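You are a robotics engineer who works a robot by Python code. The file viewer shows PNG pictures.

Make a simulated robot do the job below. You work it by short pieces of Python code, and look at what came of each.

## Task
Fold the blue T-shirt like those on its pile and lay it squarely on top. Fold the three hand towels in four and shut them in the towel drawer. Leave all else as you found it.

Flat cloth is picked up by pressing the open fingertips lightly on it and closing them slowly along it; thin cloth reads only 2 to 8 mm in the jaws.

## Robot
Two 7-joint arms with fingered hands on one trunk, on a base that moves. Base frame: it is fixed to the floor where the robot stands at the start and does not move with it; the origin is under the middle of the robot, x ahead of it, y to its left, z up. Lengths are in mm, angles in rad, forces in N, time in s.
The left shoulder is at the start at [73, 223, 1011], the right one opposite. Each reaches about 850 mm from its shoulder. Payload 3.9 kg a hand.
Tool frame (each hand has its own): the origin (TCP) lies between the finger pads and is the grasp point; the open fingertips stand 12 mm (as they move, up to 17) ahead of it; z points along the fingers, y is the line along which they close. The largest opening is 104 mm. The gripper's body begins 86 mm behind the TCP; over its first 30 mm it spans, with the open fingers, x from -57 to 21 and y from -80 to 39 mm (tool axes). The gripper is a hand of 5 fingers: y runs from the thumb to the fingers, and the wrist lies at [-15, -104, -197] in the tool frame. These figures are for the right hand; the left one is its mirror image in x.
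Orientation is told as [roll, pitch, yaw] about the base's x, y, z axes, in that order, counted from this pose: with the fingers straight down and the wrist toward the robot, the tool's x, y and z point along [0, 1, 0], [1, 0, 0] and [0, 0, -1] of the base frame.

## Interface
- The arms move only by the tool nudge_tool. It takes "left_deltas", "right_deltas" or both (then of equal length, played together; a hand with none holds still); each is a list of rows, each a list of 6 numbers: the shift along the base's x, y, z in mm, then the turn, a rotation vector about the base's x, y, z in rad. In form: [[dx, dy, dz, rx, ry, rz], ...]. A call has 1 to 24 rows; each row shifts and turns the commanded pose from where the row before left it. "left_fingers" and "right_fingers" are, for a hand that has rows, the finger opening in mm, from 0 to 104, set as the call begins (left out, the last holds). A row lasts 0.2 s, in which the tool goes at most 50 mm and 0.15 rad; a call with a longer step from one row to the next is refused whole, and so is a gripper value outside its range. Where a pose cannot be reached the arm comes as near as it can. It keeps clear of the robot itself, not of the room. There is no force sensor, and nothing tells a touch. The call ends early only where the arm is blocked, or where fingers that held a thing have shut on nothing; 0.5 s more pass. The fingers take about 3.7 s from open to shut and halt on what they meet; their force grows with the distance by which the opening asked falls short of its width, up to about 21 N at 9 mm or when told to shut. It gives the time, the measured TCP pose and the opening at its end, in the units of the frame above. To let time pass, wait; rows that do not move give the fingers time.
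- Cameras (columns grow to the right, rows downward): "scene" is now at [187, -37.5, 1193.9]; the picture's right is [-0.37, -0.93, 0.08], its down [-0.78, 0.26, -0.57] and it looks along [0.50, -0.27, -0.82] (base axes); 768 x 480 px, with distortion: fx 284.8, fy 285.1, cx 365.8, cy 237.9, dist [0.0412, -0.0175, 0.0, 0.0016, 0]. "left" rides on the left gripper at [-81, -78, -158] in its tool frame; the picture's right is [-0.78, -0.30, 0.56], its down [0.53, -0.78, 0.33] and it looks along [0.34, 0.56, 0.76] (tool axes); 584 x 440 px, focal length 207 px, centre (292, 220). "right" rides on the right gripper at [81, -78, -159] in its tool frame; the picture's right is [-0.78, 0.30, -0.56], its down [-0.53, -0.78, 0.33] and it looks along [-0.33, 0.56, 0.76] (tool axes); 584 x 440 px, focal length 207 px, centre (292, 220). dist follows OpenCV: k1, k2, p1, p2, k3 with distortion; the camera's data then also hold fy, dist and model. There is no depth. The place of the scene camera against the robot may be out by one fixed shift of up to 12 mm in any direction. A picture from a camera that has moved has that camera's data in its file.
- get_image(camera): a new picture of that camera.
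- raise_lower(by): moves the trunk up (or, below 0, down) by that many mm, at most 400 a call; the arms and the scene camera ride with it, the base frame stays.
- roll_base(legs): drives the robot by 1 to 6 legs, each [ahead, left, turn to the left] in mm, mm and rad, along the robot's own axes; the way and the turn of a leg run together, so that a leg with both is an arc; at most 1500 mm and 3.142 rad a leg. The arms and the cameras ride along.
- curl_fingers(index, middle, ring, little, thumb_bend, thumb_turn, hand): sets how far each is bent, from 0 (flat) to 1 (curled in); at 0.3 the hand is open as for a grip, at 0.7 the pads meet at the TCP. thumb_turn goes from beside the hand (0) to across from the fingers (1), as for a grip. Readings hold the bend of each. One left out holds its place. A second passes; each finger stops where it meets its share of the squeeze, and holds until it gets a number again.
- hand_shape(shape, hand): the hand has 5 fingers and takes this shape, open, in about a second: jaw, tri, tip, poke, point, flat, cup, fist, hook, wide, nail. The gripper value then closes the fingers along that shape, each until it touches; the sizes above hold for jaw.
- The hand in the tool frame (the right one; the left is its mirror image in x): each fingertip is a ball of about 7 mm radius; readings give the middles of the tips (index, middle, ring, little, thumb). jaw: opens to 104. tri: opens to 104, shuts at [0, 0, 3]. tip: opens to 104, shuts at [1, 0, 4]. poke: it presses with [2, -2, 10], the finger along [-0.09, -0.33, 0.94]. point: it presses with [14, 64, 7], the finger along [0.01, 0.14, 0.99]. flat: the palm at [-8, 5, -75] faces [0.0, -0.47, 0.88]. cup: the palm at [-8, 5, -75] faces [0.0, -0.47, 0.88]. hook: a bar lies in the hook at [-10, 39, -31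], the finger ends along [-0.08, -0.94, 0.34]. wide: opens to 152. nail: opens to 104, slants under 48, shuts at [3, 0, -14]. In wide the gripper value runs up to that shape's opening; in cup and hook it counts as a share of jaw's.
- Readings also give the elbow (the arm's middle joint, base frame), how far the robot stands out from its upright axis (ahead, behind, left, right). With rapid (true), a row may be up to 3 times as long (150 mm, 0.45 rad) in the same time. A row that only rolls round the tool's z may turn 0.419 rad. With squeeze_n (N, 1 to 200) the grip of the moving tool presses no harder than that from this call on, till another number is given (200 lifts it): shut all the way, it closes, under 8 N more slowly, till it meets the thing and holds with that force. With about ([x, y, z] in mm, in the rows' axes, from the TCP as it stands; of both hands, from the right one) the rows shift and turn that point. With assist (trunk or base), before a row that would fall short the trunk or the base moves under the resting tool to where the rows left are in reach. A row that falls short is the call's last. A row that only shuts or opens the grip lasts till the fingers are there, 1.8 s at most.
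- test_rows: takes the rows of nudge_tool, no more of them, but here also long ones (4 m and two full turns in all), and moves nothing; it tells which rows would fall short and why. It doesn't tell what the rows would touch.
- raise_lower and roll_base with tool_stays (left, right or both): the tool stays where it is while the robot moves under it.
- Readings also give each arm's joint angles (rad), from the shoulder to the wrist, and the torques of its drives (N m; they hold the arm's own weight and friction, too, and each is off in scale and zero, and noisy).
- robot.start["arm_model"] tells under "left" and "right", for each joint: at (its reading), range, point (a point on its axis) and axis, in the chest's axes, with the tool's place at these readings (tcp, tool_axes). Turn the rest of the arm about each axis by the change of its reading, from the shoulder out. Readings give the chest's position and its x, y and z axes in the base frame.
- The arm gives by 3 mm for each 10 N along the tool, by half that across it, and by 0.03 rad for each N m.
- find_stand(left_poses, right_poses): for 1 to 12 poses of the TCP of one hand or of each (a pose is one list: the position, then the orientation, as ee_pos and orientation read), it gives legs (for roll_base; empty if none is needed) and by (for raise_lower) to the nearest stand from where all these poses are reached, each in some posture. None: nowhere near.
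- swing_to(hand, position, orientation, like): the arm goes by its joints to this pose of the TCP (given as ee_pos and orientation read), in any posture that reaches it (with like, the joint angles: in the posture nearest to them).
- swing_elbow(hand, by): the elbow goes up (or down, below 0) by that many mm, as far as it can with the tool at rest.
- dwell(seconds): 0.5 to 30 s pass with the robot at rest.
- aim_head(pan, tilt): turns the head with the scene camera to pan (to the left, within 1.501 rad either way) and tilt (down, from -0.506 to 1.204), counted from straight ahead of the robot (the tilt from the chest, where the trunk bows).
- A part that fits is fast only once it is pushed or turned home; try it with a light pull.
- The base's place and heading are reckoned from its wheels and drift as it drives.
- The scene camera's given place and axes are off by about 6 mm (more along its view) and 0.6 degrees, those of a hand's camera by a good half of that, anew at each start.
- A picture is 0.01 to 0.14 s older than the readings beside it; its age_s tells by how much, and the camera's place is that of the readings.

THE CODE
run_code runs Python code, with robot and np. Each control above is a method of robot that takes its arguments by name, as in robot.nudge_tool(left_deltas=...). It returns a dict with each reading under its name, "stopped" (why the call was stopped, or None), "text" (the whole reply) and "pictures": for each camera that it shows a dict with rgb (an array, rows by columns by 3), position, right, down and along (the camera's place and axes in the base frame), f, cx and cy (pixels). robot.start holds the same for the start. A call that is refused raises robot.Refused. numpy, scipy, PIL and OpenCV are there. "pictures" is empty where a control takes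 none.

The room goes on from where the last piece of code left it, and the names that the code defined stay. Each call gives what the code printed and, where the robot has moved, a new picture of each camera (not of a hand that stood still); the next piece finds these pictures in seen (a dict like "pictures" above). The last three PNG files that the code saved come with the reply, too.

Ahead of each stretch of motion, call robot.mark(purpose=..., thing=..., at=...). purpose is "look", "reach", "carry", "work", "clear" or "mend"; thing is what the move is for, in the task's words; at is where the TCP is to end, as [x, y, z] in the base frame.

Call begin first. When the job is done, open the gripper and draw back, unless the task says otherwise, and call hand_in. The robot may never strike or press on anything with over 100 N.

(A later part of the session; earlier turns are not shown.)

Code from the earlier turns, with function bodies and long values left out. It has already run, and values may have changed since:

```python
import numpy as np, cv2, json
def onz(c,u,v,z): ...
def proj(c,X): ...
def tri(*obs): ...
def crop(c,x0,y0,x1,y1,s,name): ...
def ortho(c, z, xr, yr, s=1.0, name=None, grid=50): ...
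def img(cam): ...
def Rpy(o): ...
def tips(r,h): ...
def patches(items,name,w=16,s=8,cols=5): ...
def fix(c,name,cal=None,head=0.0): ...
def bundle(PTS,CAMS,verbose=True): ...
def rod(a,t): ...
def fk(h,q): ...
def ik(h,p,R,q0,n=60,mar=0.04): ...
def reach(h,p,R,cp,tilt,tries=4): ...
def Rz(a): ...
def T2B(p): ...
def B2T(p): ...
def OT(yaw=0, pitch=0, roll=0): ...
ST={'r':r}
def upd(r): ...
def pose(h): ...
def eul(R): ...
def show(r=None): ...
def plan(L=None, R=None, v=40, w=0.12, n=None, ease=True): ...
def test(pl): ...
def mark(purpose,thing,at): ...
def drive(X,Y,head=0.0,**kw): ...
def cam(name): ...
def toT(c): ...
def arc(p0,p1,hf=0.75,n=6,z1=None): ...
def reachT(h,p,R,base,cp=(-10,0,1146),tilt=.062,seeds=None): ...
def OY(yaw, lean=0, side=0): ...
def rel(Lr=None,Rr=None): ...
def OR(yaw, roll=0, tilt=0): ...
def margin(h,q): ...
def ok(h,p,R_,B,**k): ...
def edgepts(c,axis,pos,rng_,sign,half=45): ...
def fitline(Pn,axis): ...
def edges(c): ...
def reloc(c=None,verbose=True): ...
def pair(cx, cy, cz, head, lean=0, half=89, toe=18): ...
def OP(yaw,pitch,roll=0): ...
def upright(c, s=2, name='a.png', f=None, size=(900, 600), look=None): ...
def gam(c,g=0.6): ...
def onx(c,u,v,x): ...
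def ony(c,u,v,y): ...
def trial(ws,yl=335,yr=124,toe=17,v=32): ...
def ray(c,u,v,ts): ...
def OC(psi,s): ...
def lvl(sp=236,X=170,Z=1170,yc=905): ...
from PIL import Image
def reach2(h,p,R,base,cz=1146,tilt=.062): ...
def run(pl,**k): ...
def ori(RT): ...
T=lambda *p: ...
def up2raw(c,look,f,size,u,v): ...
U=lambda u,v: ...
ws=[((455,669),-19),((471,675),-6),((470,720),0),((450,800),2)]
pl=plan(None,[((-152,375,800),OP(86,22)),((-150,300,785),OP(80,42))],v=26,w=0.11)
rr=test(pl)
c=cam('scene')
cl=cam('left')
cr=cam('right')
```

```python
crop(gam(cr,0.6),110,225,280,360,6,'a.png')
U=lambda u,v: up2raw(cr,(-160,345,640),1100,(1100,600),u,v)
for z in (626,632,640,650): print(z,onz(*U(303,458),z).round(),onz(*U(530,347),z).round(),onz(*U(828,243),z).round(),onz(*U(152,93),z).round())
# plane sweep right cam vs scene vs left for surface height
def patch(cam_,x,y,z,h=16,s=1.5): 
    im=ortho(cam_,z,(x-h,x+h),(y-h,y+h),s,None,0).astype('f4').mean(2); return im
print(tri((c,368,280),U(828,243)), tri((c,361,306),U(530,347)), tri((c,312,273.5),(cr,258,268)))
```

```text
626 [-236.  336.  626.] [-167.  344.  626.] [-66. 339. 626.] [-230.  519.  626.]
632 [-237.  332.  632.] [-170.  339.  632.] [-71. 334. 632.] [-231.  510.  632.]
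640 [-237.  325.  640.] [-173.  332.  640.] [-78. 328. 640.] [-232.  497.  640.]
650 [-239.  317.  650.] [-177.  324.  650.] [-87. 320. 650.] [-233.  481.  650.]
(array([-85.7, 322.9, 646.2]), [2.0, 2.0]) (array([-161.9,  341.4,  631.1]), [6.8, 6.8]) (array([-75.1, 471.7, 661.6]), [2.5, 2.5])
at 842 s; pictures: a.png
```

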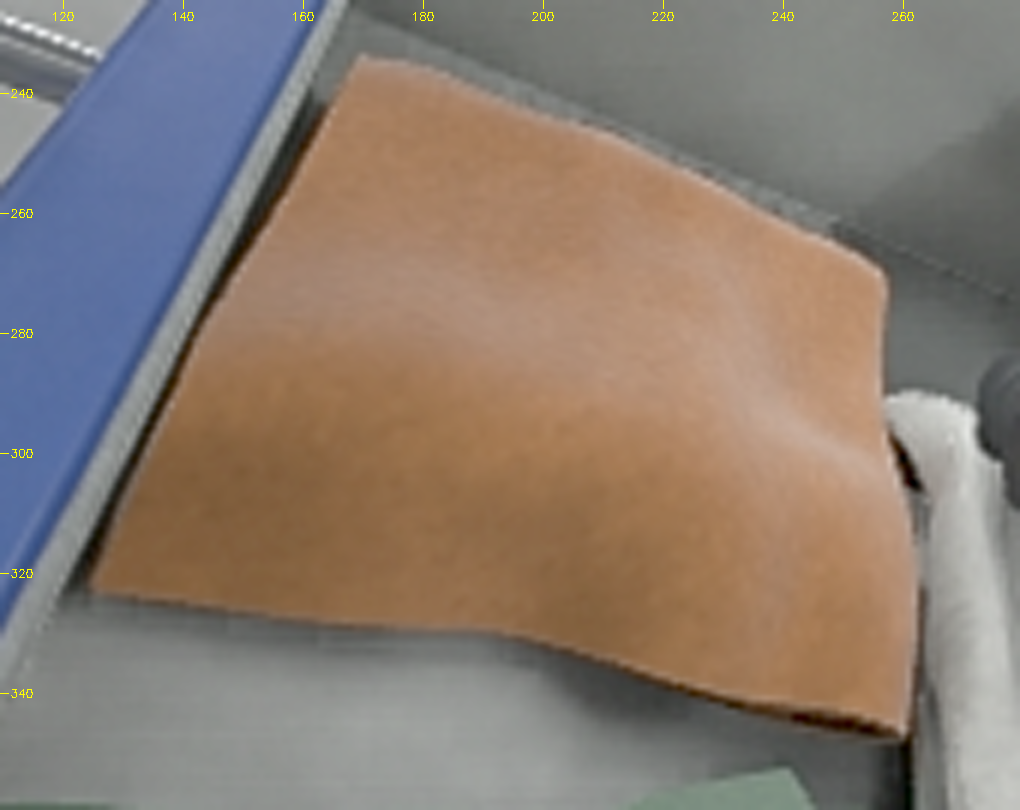

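```python
A=np.array(Image.open('c.png').convert('RGB')).astype('f4')
pc=np.array([-155.5,450.1,800.5])+OP(90,2.2)@np.array([81,-78,-159.]); print(pc,A.shape)
gridmask=((A[...,0]-A[...,2])>0)*1
G=A[...,2]*0+A.mean(2)
# inpaint the grid lines
m=np.zeros(G.shape,'u1')
for x in range(-250,0,50): m[int((0-x)*2.4),:]=1
for y in range(150,560,50): m[:,int((560-y)*2.4)]=1
G=cv2.inpaint(G.astype('u1'),m,2,cv2.INPAINT_TELEA).astype('f4')
def viewA(z,xr,yr,s):
    H=int((xr[1]-xr[0])*s);W=int((yr[1]-yr[0])*s)
    XX,YY=np.meshgrid(xr[1]-(np.arange(H)+.5)/s,yr[1]-(np.arange(W)+.5)/s,indexing='ij')
    k=(pc[2]-640)/(pc[2]-z); X0=pc[0]+(XX-pc[0])*k; Y0=pc[1]+(YY-pc[1])*k
    return cv2.remap(G,((560-Y0)*2.4-.5).astype('f4'),((0-X0)*2.4-.5).astype('f4'),cv2.INTER_LINEAR)
hp=lambda I: cv2.GaussianBlur(I,(0,0),1.3)-cv2.GaussianBlur(I,(0,0),5)
xr,yr=(-250,-60),(310,510); zs=np.arange(624,690,1.0); S=[]
for z in zs:
    a=hp(viewA(z,xr,yr,1)); b=hp(ortho(gam(cr,0.8),z,xr,yr,1,None,0).astype('f4').mean(2))
    a=np.clip(a,-1.5,1.5); b=np.clip(b,-1.5,1.5)
    f=lambda I: cv2.GaussianBlur(I,(0,0),sigmaX=7,sigmaY=14)
    S.append(f(a*b)/np.sqrt(f(a*a)*f(b*b)+1e-6))
S=np.array(S); Z=zs[S.argmax(0)]; Cc=S.max(0)
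ys=list(range(470,339,-15)); print('   Y',ys)
for x in (-100,-130,-160,-190,-215): print(x,['%d(%.1f)'%(Z[xr[1]-x,yr[1]-y],Cc[xr[1]-x,yr[1]-y]) for y in ys])
```

```text
[-236.5    366.054  956.389] (648, 1032, 3)
   Y [470, 455, 440, 425, 410, 395, 380, 365, 350]
-100 ['665(0.3)', '673(0.3)', '654(0.5)', '651(0.6)', '651(0.7)', '651(0.5)', '658(0.5)', '658(0.6)', '655(0.7)']
-130 ['655(0.4)', '659(0.4)', '659(0.4)', '659(0.4)', '660(0.3)', '653(0.2)', '664(0.3)', '662(0.4)', '657(0.5)']
-160 ['672(0.5)', '659(0.5)', '678(0.3)', '658(0.4)', '660(0.5)', '662(0.3)', '664(0.4)', '663(0.3)', '646(0.4)']
-190 ['671(0.5)', '656(0.5)', '653(0.4)', '654(0.5)', '655(0.5)', '657(0.3)', '662(0.2)', '662(0.3)', '655(0.4)']
-215 ['638(0.3)', '653(0.6)', '652(0.7)', '651(0.7)', '653(0.7)', '665(0.4)', '684(0.3)', '678(0.3)', '679(0.4)']
at 842 s; pictures: none, as the robot has not moved
```

```python
RB=OR(99,7,20)
mark('mend','orange hand towel',(-176,354,649))
pl=plan(None,[((-168,335,740),OR(92,4,28)),((-175,351,685),RB),((-176,352,668),RB)],v=20,w=0.1)
rr=test(pl); assert 'every row' in rr['text']
run(pl,rf=50)
c=cam('scene');cl=cam('left');cr=cam('right')
print([B2T(t).round() for t in tips(ST['r'],'right')],cr['position'])
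upright(gam(cr,0.8),look=(-170,350,645),f=700,name='b.png',size=(1100,700))
crop(gam(c,0.7),285,240,425,345,7,'a.png')
```

```text
N 9 every row is in reach
right fingertips at the last pose, as now bent (base frame): [[389.0, -147.0, 674.0], [405.0, -142.0, 672.0], [422.0, -137.0, 674.0], [437.0, -135.0, 684.0], [408.0, -194.0, 656.0]]
t 844.3 stopped None
left [-150.1  722.   889.9] [ 0.   -0.44 -0.97] w 38.4 q [0.955, 1.66, -1.337, 1.709, 2.876, -0.805, -1.74] el [-513.  872. 1156.] tq [4.04, 9.65, 7.24, 0.46, 1.0, -0.39, -0.24]
right [-175.2  352.   667.9] [ 0.13 -0.35  1.68] w 48.4 q [0.698, 0.405, -1.173, 1.321, 1.803, -0.929, -1.307] el [-322.  -15.  902.] tq [12.33, -0.75, 5.1, 5.03, 0.89, 0.21, 0.02]
base [-538.  322.    0.] -0.003 chest [-550.  323. 1147.] tilt 0.061 [-263.0, 129.0]
[array([-185.,  382.,  676.]), array([-168.,  385.,  674.]), array([-151.,  387.,  676.]), array([-136.,  386.,  686.]), array([-172.,  322.,  654.])] [-224.327  218.433  799.235]
at 844 s; pictures: scene, right, b.png, a.png
```

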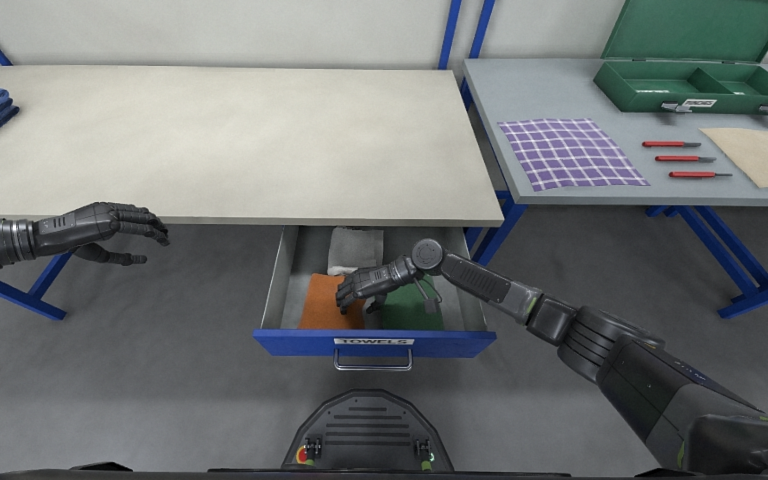

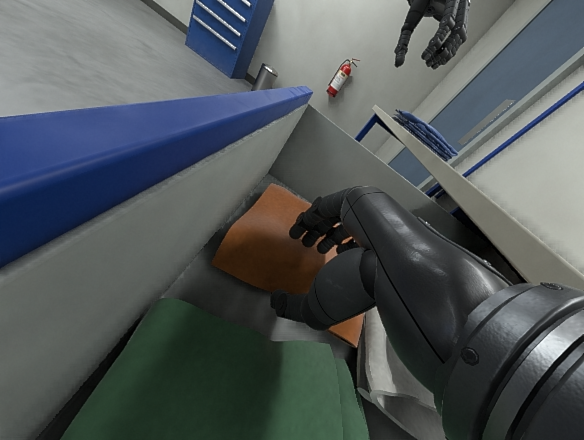

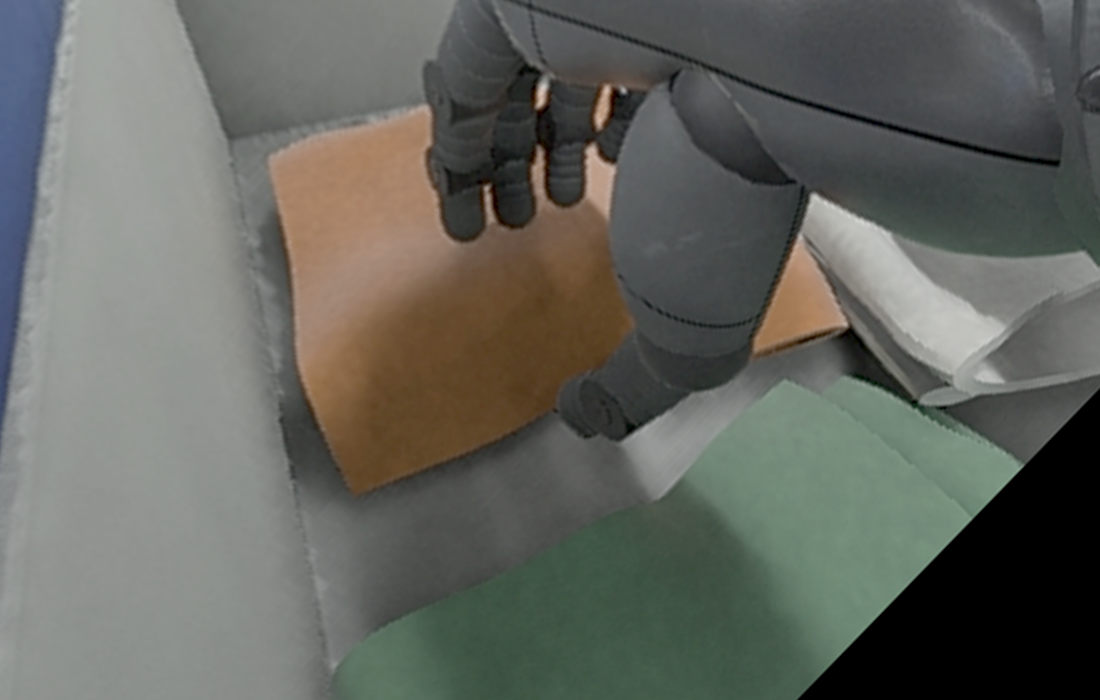

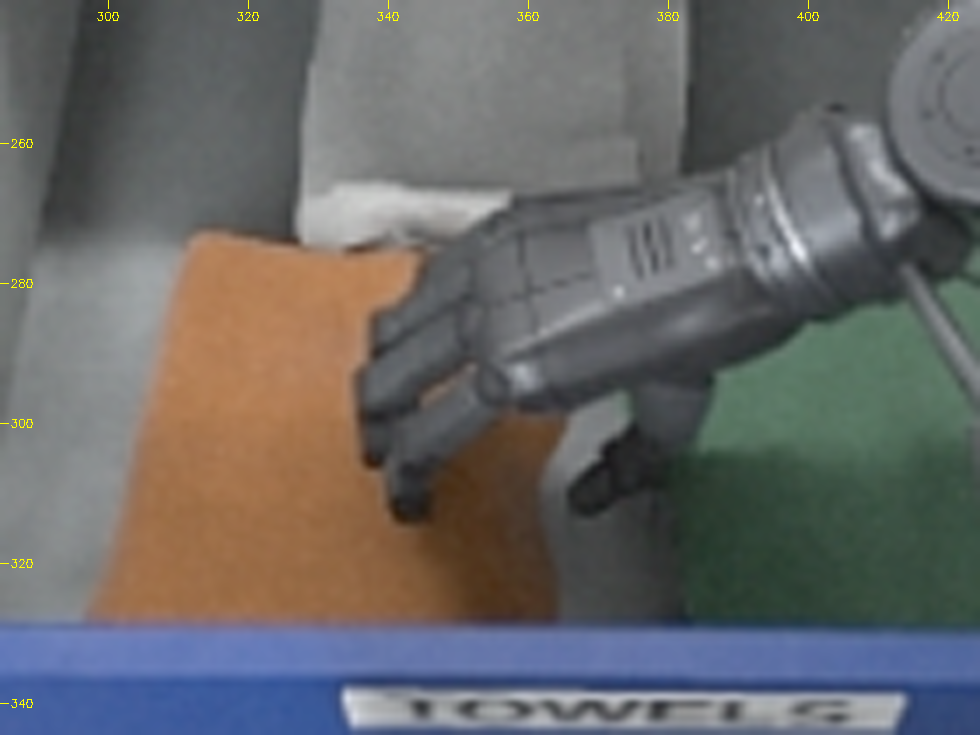

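```python
run(plan(None,[((-176,357,649),RB)],v=7),quiet=True)
run(rel(None,[[0,0,0]]*3+[[0,0,0.6]]*8),rf=0,squeeze_n=11,quiet=True)
c1=cam('right'); upright(gam(c1,0.8),look=(-170,360,650),f=700,name='c.png',size=(1100,700))
run(plan(None,[((-176,366,675),RB),((-176,384,700),OR(97,6,18))],v=12))
c=cam('scene');cl=cam('left');cr=cam('right')
upright(gam(cr,0.7),look=(-170,375,660),f=700,name='b.png',size=(1100,700))
crop(gam(c,0.7),285,240,425,345,7,'a.png')
```

```text
t 851.7 stopped None
left [-150.   722.1  889.8] [ 0.   -0.44 -0.97] w 38.4 q [0.955, 1.66, -1.337, 1.709, 2.876, -0.803, -1.742] el [-513.  872. 1156.] tq [4.03, 9.83, 7.56, 0.54, 0.95, -0.4, -0.16]
right [-175.3  384.5  699.9] [ 0.11 -0.32  1.66] w 5.2 q [0.764, 0.384, -1.232, 1.426, 1.703, -0.864, -1.101] el [-305.   -8.  913.] tq [13.72, -1.41, 5.68, 4.54, 0.84, 0.35, 0.05]
base [-538.  322.    0.] -0.003 chest [-550.  323. 1148.] tilt 0.061 [-263.0, 129.0]
at 852 s; pictures: scene, right, c.png, b.png, a.png
```

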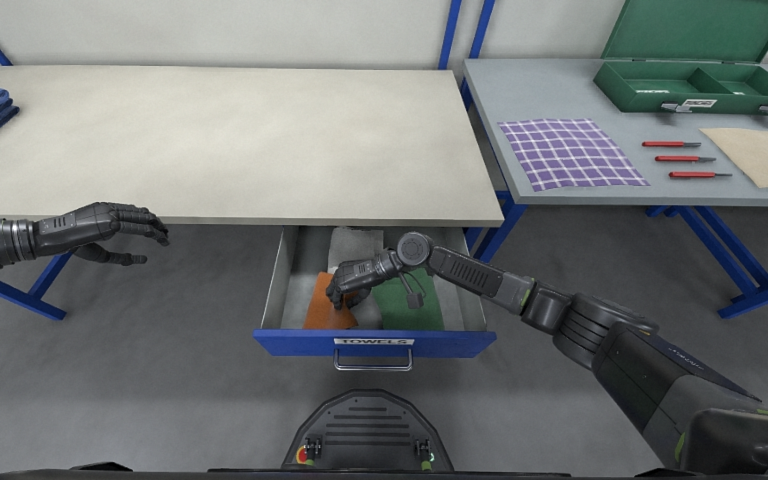

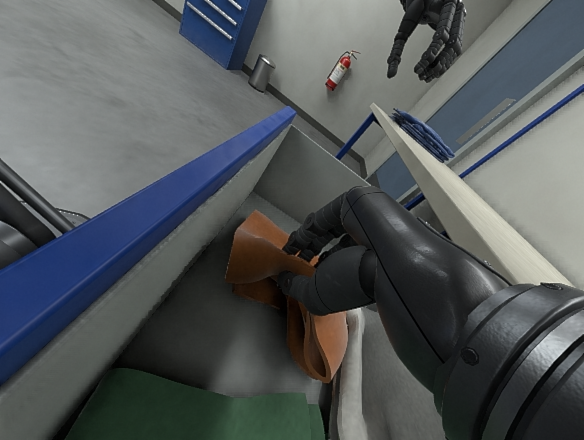

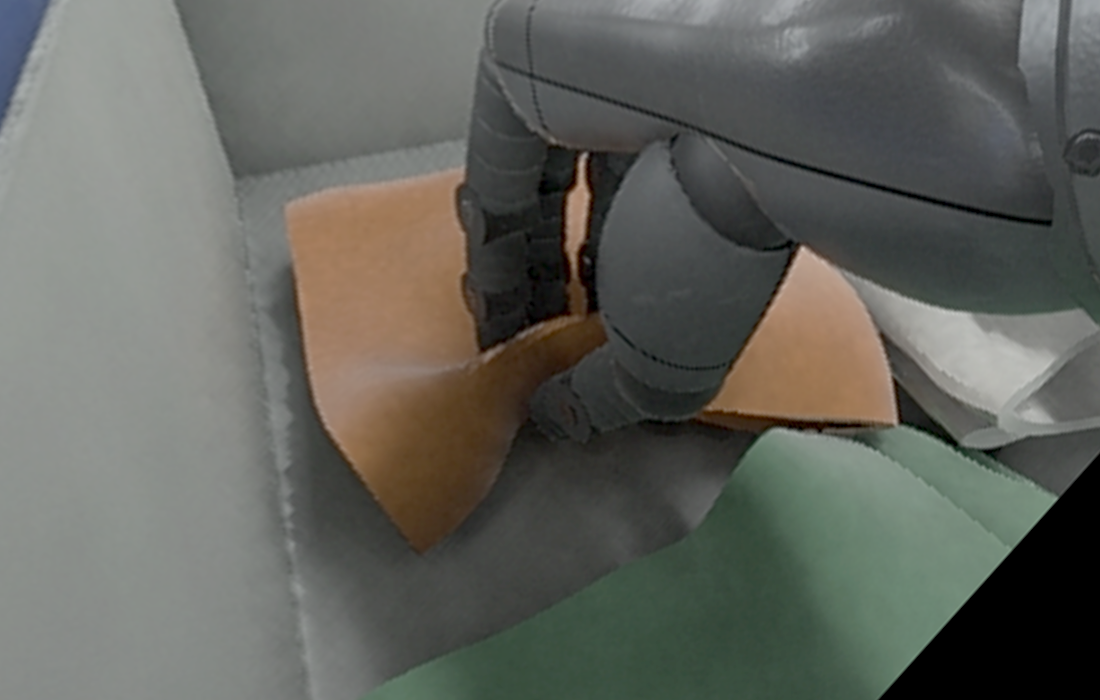

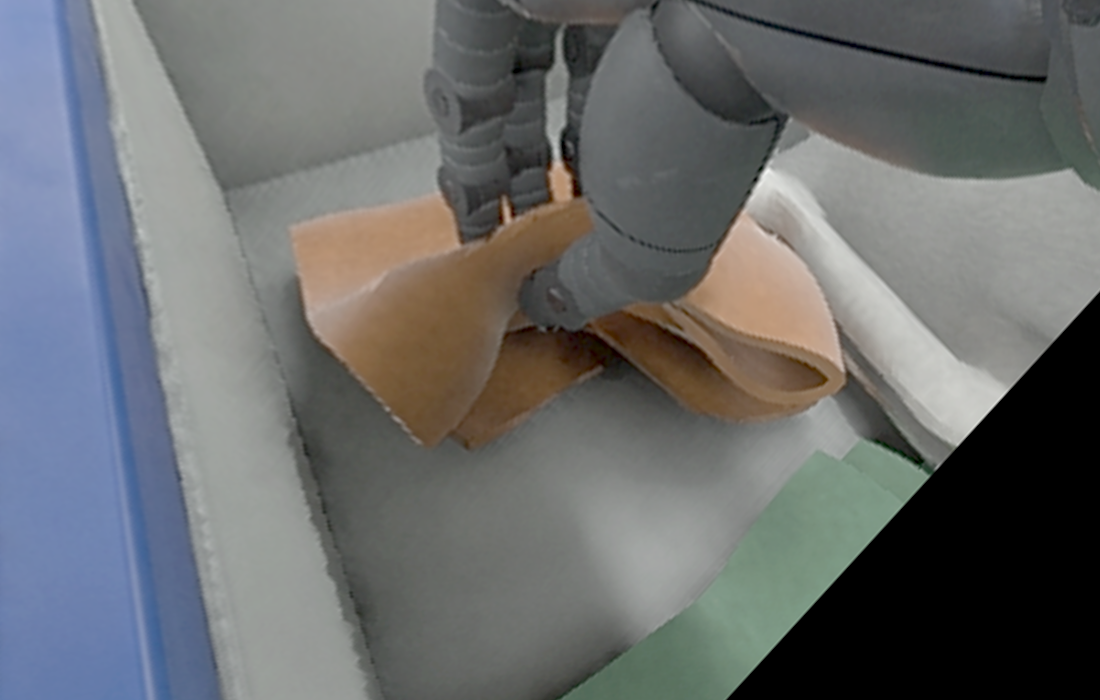

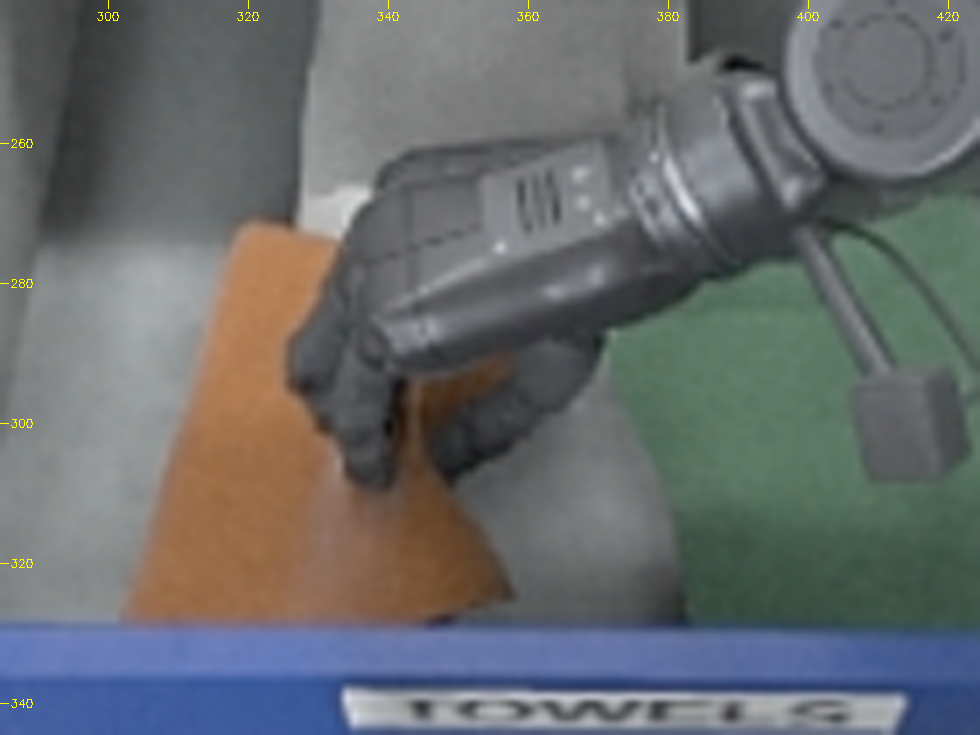

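```python
crop(gam(cr,0.5),210,200,365,395,5,'a.png')
U=lambda u,v: up2raw(cr,(-170,375,660),700,(1100,700),u,v)
print('bottom open corner',onz(*U(470,448),630),'bottom hem',onz(*U(603,372),630))
print('lower closed',onz(*U(745,420),630),onz(*U(700,412),630))
print('top open corner',tri(U(428,447),(c,358,325)))
print('crease', onz(*U(292,230),650), onz(c,303,327,648), onz(c,318,273,650))
print([B2T(t).round() for t in tips(ST['r'],'right')])
upright(gam(cl,0.7),look=(-162,390,670),f=1600,name='c.png',size=(900,700));
```

```text
bottom open corner [-201.725  370.718  630.   ] bottom hem [-147.192  378.279  630.   ]
lower closed [-113.583  339.165  630.   ] [-125.525  348.672  630.   ]
top open corner (array([-218.4,  347.8,  678.6]), [0.9, 0.9])
crease [-229.128  477.14   650.   ] [-214.409  480.017  648.   ] [-69.126 459.132 650.   ]
[array([-184.,  394.,  698.]), array([-166.,  395.,  698.]), array([-148.,  391.,  697.]), array([-133.,  389.,  707.]), array([-174.,  371.,  692.])]
at 852 s; pictures: a.png, c.png
```

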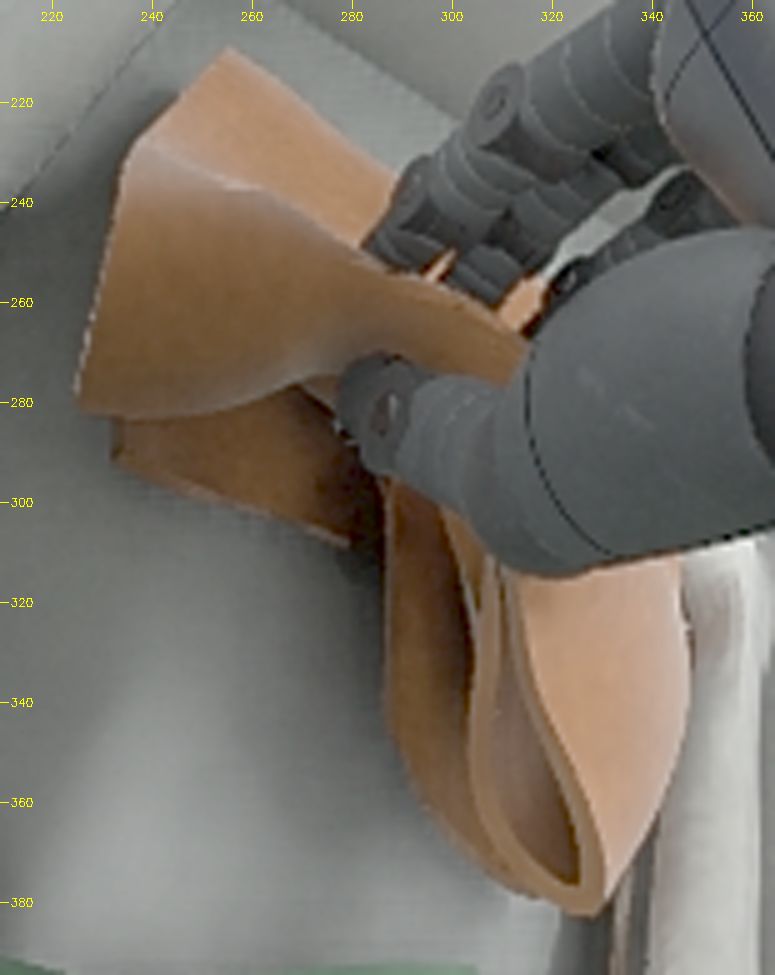

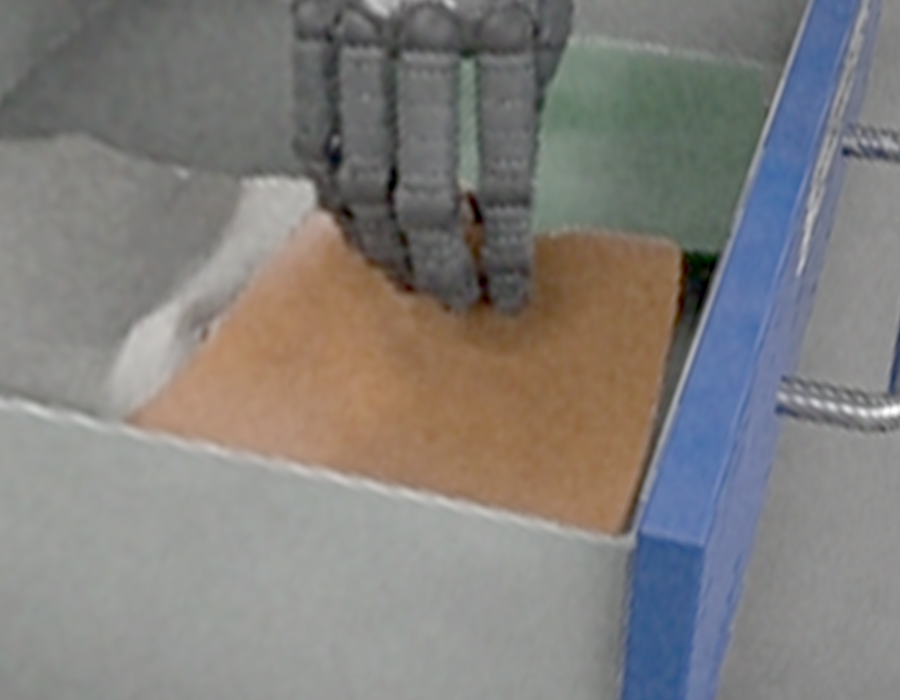

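```python
run(plan(None,[((-174,410,728),OR(95,4,26))],v=10,w=0.06))
c=cam('scene');cl=cam('left');cr=cam('right')
crop(gam(cr,0.5),200,200,375,420,4.5,'a.png')
upright(gam(cr,0.6),look=(-170,400,670),f=800,name='b.png',size=(1100,700))
crop(gam(c,0.7),285,240,425,345,7,'c.png')
```

```text
t 853.0 stopped None
left [-150.1  722.2  889.9] [ 0.   -0.44 -0.97] w 38.4 q [0.955, 1.66, -1.337, 1.709, 2.876, -0.803, -1.742] el [-513.  872. 1156.] tq [3.84, 9.65, 7.3, 0.29, 0.97, -0.42, -0.11]
right [-174.6  410.   728.5] [ 0.08 -0.45  1.62] w 5.1 q [0.73, 0.387, -1.194, 1.487, 1.756, -0.771, -1.133] el [-313.   -9.  907.] tq [13.01, -0.57, 5.3, 5.19, 1.0, 0.4, -0.02]
base [-538.  322.    0.] -0.003 chest [-550.  323. 1148.] tilt 0.061 [-263.0, 129.0]
at 853 s; pictures: scene, right, a.png, b.png, c.png
```

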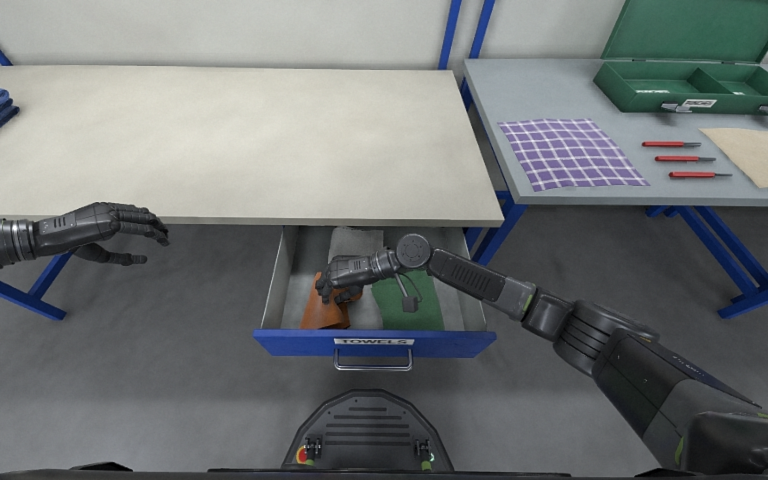

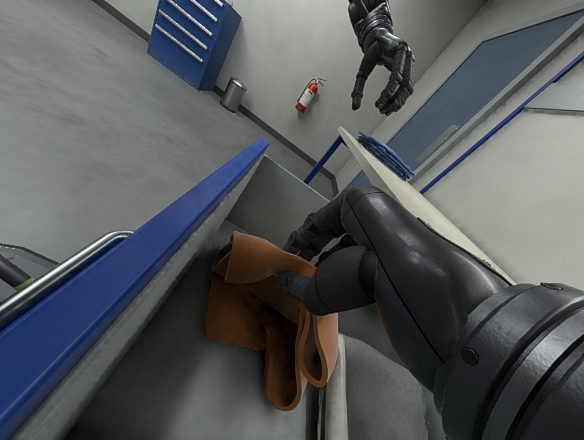

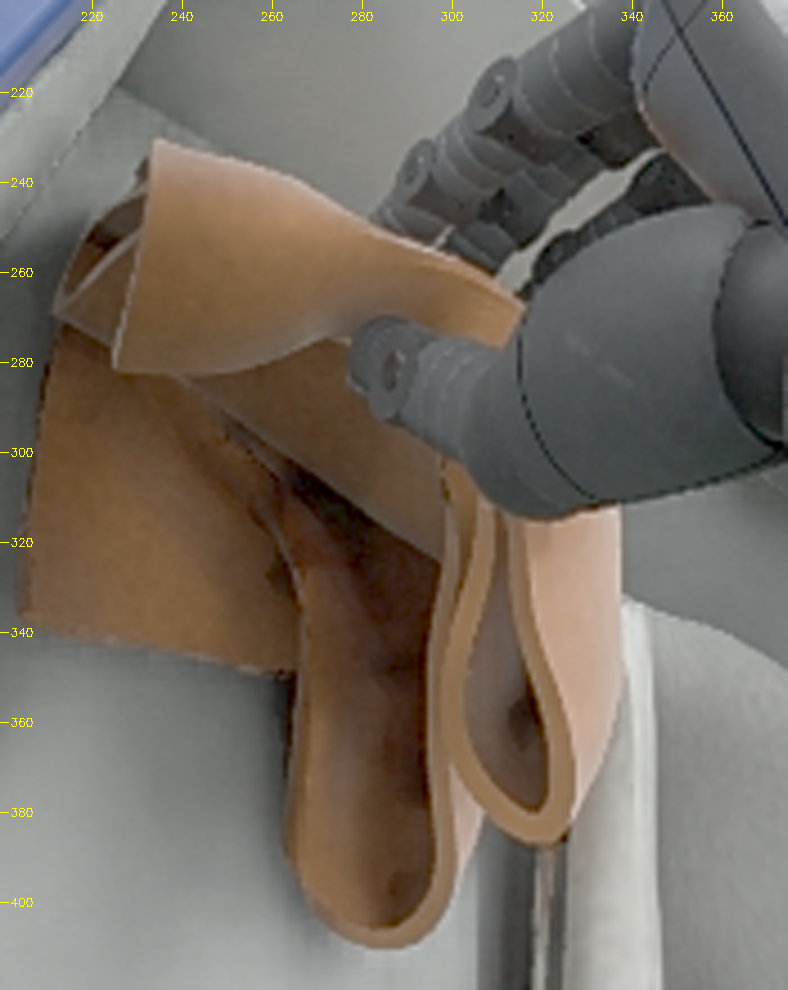

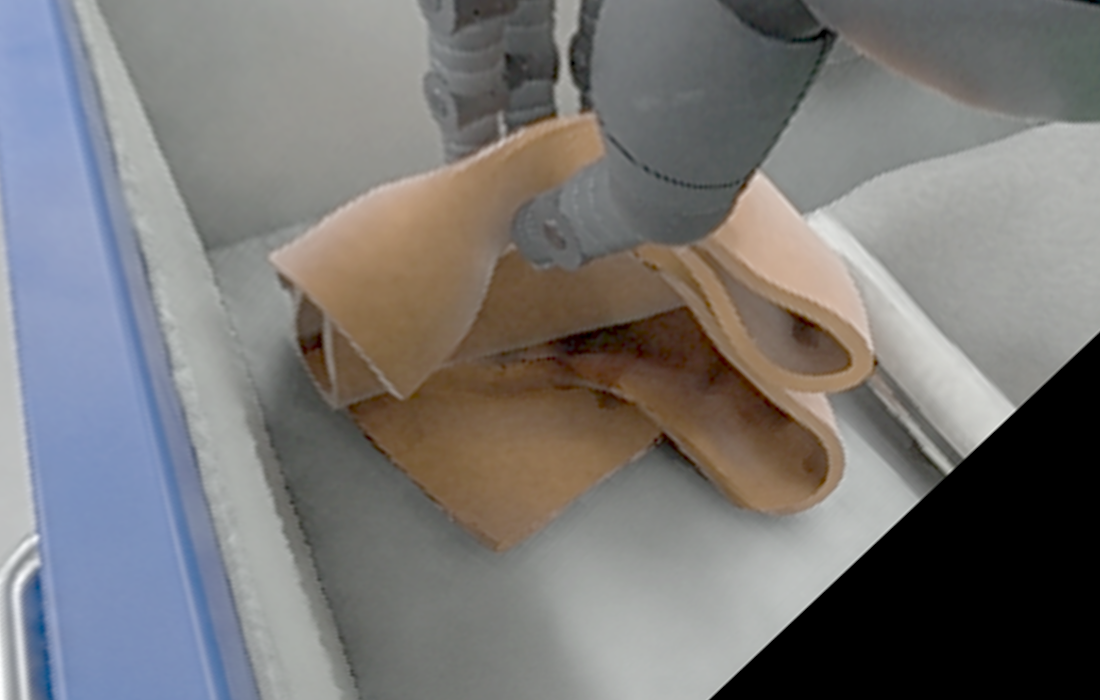

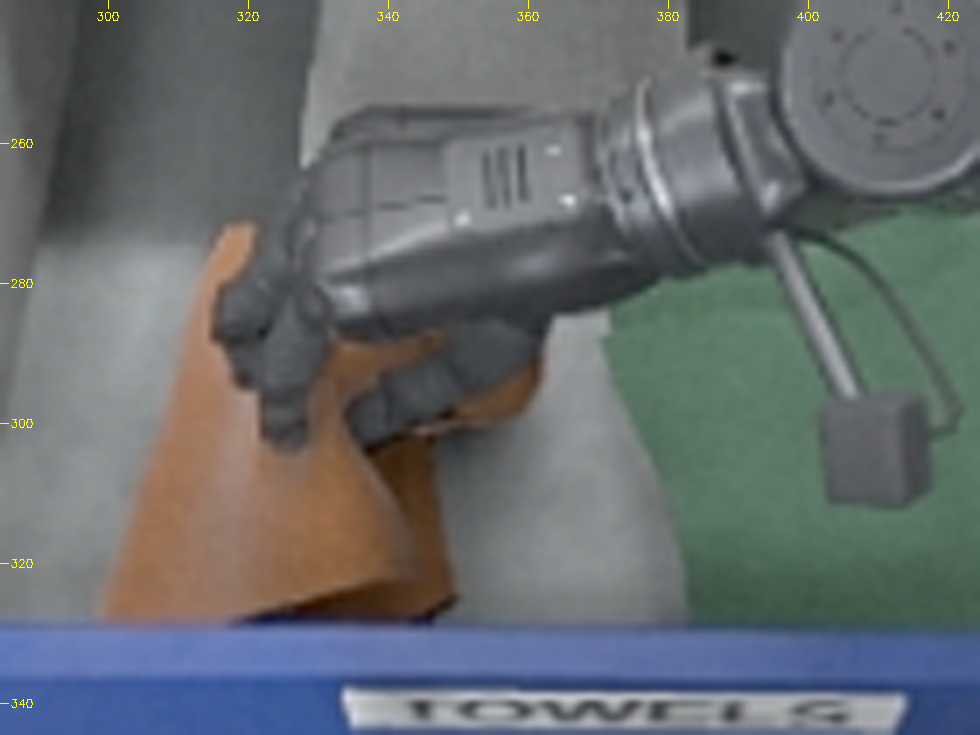

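```python
mark('mend','orange hand towel',(-170,386,656))
pl=plan(None,[((-158,432,735),OR(92,4,24)),((-140,446,730),OR(90,4,20))],v=10,w=0.06)
rr=test(pl); assert 'every row' in rr['text']
run(pl)
c=cam('scene');cl=cam('left');cr=cam('right')
crop(gam(cr,0.5),180,200,375,440,4.2,'a.png')
upright(gam(cr,0.6),look=(-160,420,670),f=800,name='b.png',size=(1100,700))
ortho(gam(cr,0.6),630,(-270,-30),(300,560),3.2,'c.png');
```

```text
N 6 every row is in reach
right fingertips at the last pose, as now bent (base frame): [[415.0, -63.0, 729.0], [432.0, -60.0, 727.0], [450.0, -65.0, 728.0], [465.0, -67.0, 739.0], [424.0, -85.0, 722.0]]
t 854.8 stopped None
left [-149.9  722.1  889.8] [ 0.   -0.44 -0.97] w 38.4 q [0.955, 1.66, -1.337, 1.71, 2.876, -0.803, -1.74] el [-513.  872. 1156.] tq [3.95, 10.4, 7.27, 0.51, 0.97, -0.47, -0.18]
right [-139.7  445.6  729.3] [ 0.07 -0.35  1.54] w 5.0 q [0.836, 0.265, -1.26, 1.382, 1.588, -0.728, -0.894] el [-282.   29.  921.] tq [14.38, -2.09, 5.42, 5.22, 0.56, 0.5, 0.04]
base [-538.  322.    0.] -0.003 chest [-550.  324. 1148.] tilt 0.061 [-263.0, 129.0]
at 855 s; pictures: scene, right, a.png, b.png, c.png
```

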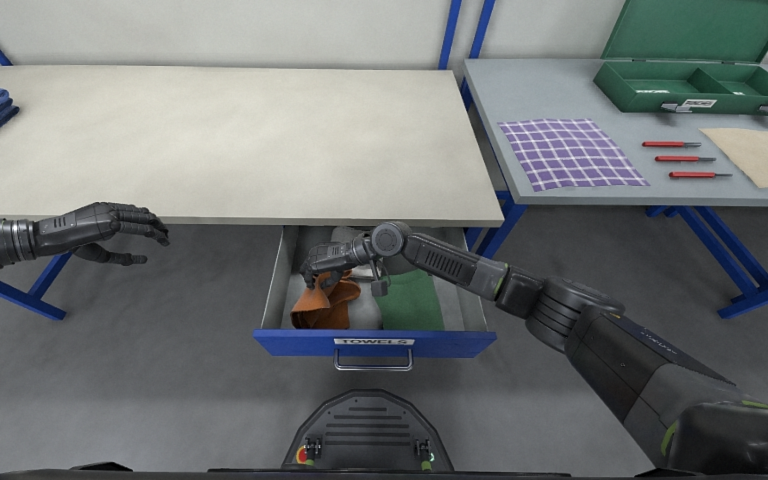

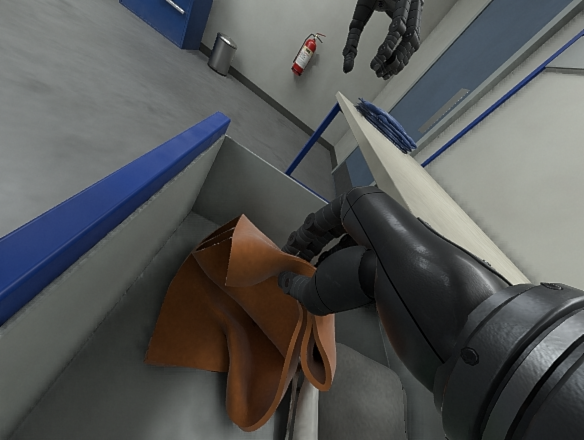

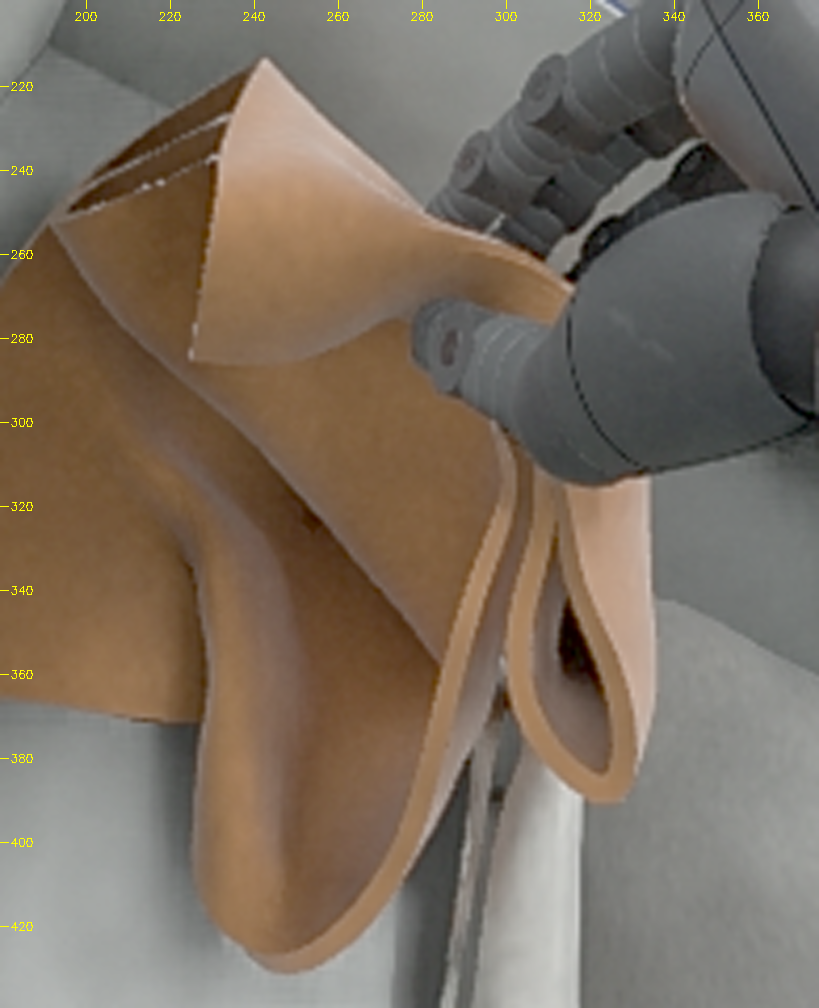

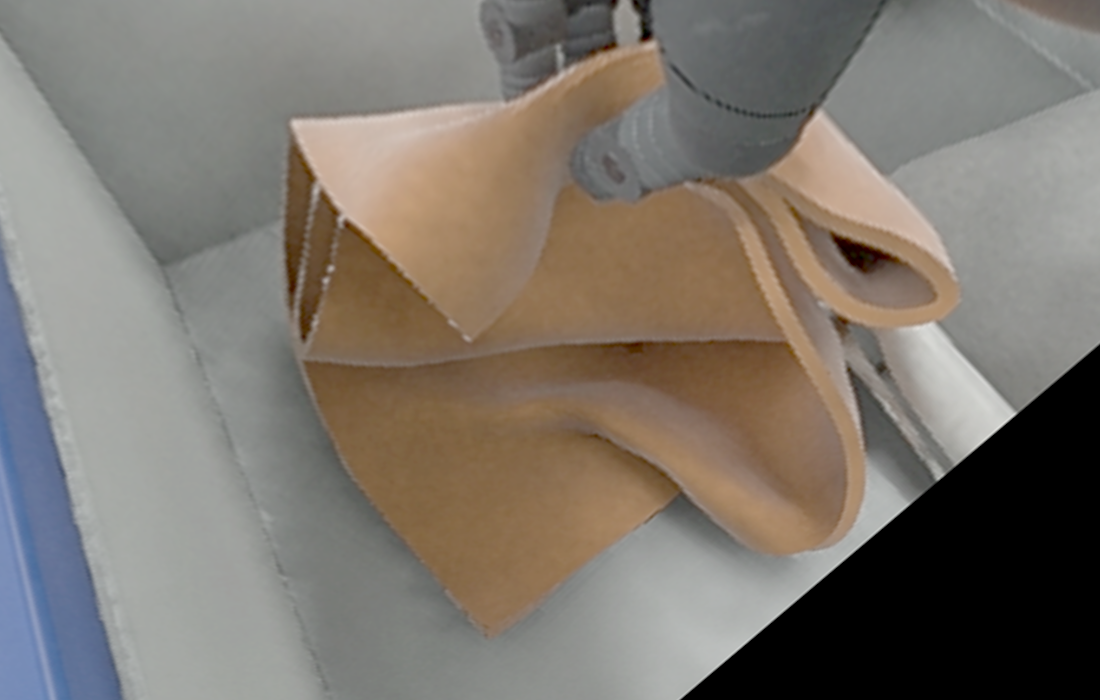

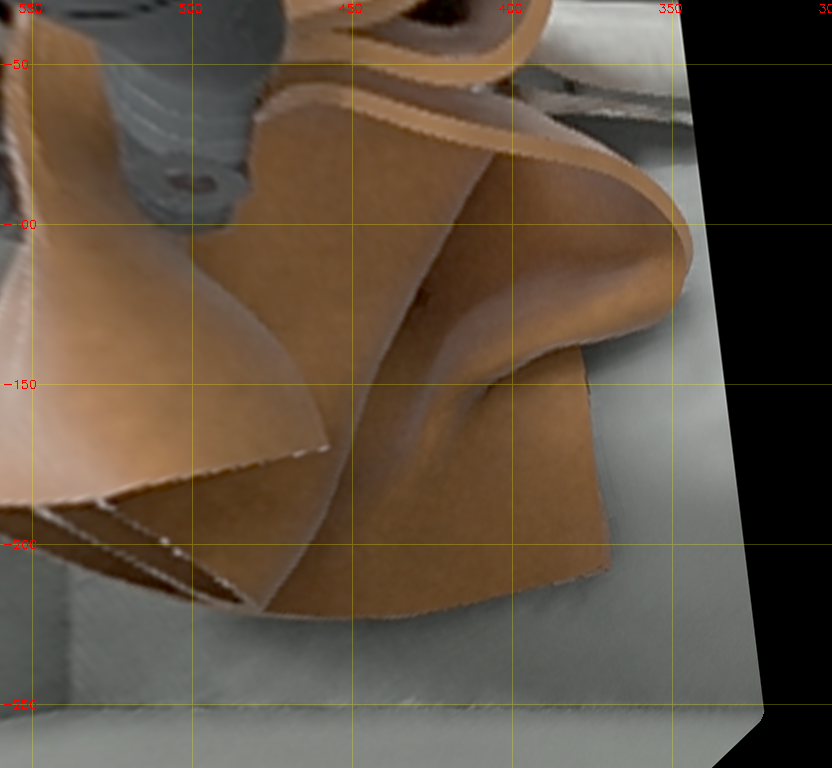

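```python
pl=plan(None,[((-134,450,757),OR(90,4,20))],v=7,w=0.06)
run(pl)
c=cam('scene');cl=cam('left');cr=cam('right')
upright(gam(cr,0.6),look=(-150,420,670),f=800,name='b.png',size=(1100,700))
ortho(gam(cr,0.6),630,(-270,-30),(300,560),3.2,'c.png')
crop(gam(c,0.7),275,240,415,345,7,'a.png')
```

```text
t 856.3 stopped None
left [-149.9  722.2  889.7] [ 0.   -0.44 -0.97] w 38.4 q [0.955, 1.66, -1.337, 1.71, 2.876, -0.803, -1.74] el [-513.  872. 1156.] tq [3.87, 9.41, 7.9, 0.84, 0.91, -0.39, -0.15]
right [-134.6  450.   757.4] [ 0.07 -0.34  1.54] w 4.8 q [0.881, 0.269, -1.255, 1.429, 1.564, -0.752, -0.81] el [-272.   29.  932.] tq [15.01, -2.41, 6.12, 5.14, 0.66, 0.61, 0.01]
base [-538.  322.    0.] -0.003 chest [-550.  324. 1148.] tilt 0.061 [-263.0, 129.0]
at 856 s; pictures: scene, right, b.png, c.png, a.png
```

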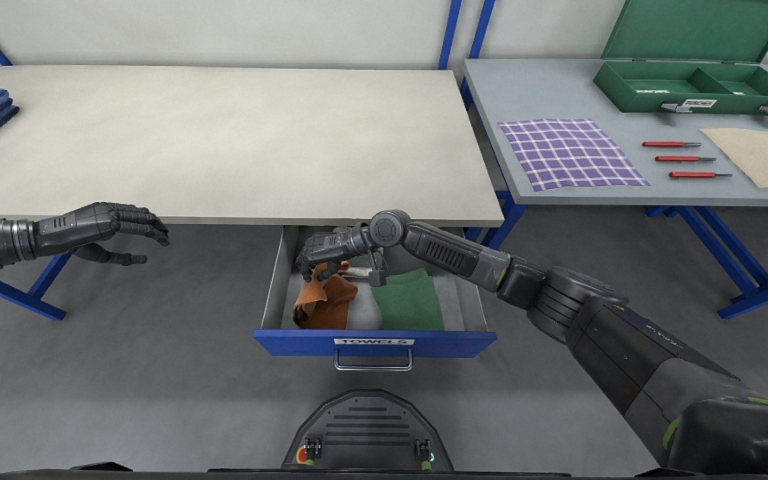

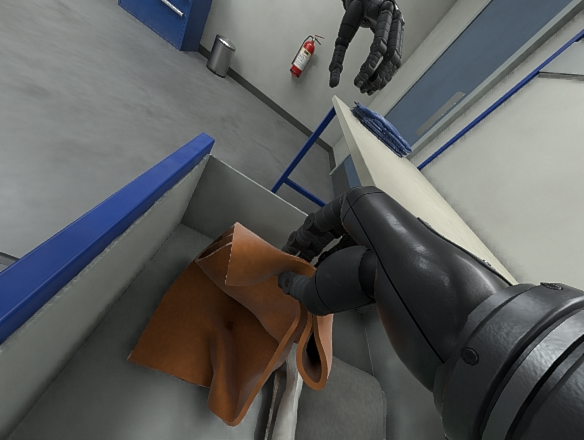

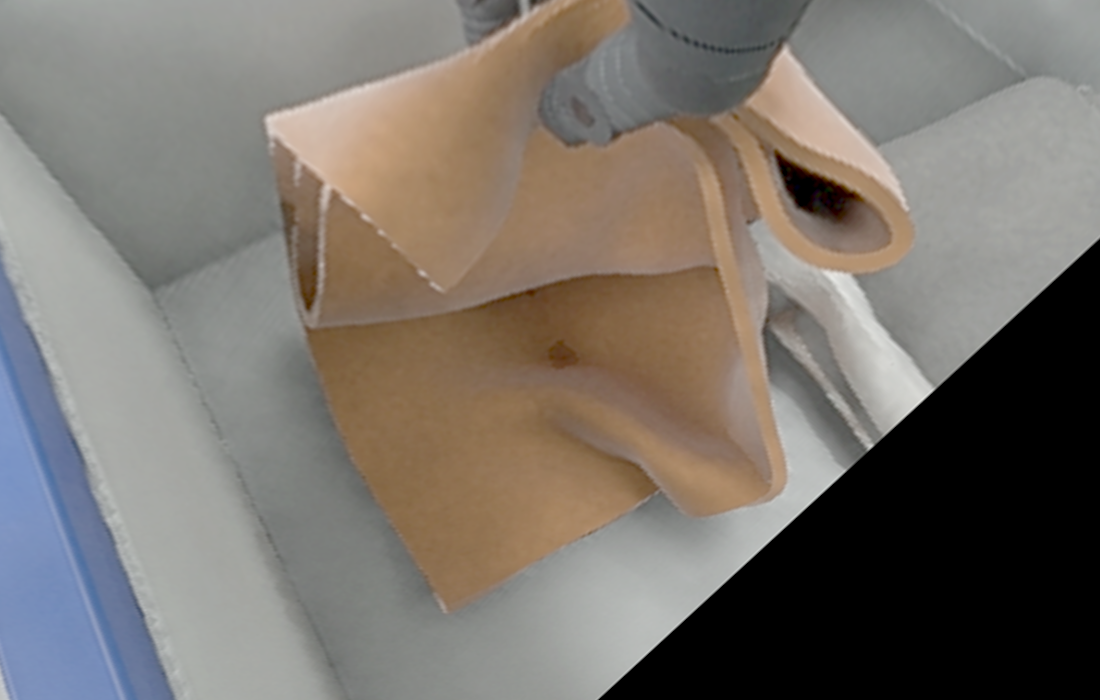

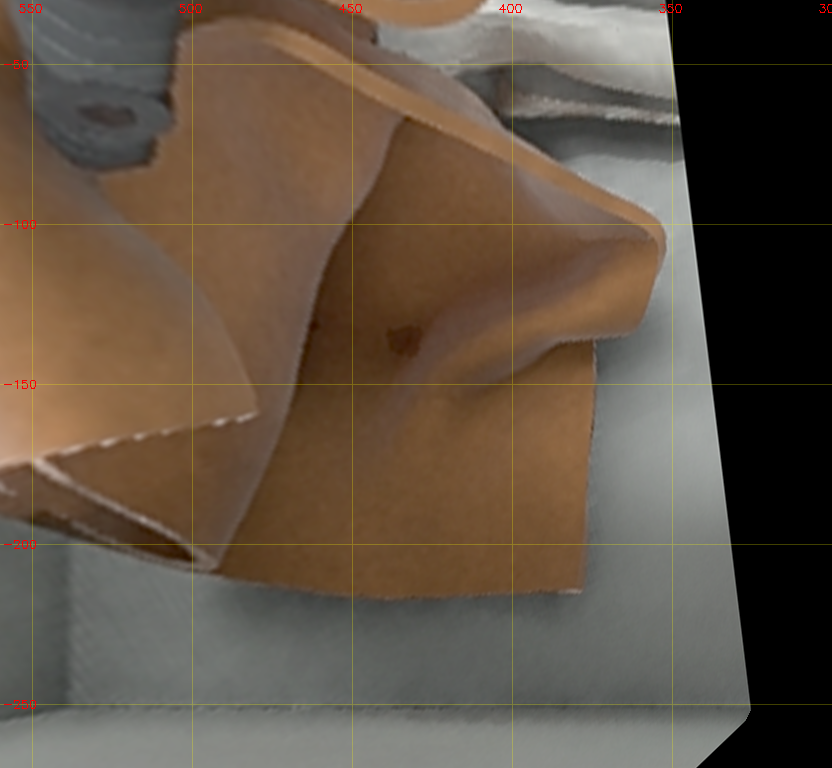

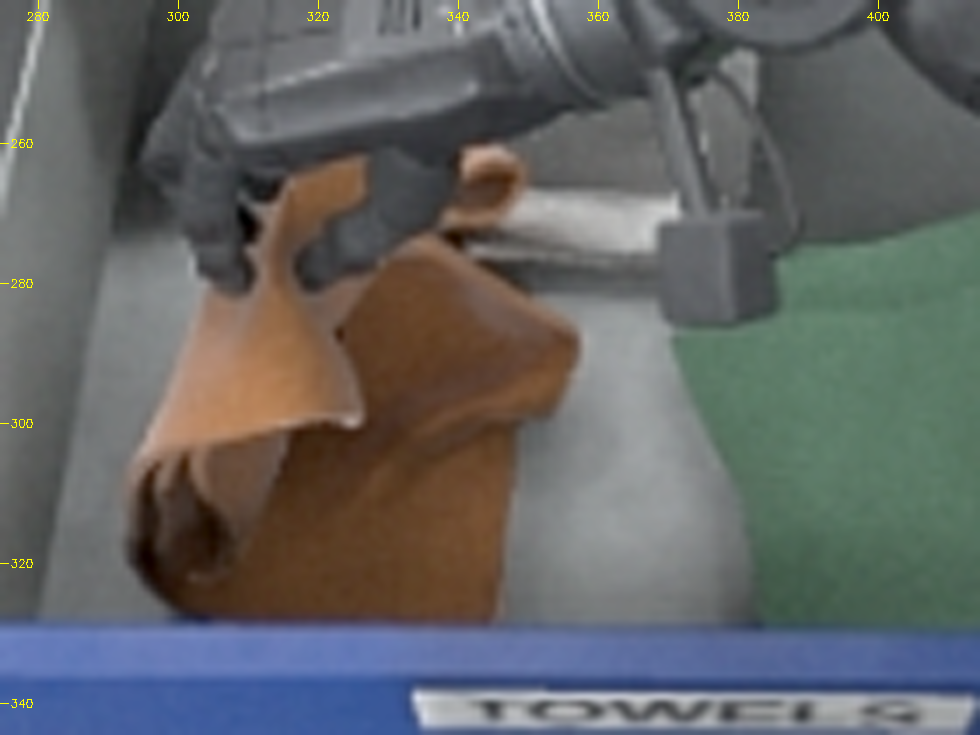

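```python
show()
for n in ['scene','right','left']:
    c=cam(n)
    from PIL import Image
    Image.fromarray(c['rgb']).save(n+'_now.png')
```

```text
t 856.3 stopped None
left [-149.9  722.2  889.7] [ 0.   -0.44 -0.97] w 38.4 q [0.955, 1.66, -1.337, 1.71, 2.876, -0.803, -1.74] el [-513.  872. 1156.] tq [3.87, 9.41, 7.9, 0.84, 0.91, -0.39, -0.15]
right [-134.6  450.   757.4] [ 0.07 -0.34  1.54] w 4.8 q [0.881, 0.269, -1.255, 1.429, 1.564, -0.752, -0.81] el [-272.   29.  932.] tq [15.01, -2.41, 6.12, 5.14, 0.66, 0.61, 0.01]
base [-538.  322.    0.] -0.003 chest [-550.  324. 1148.] tilt 0.061 [-263.0, 129.0]
at 856 s; pictures: scene_now.png, right_now.png, left_now.png
```

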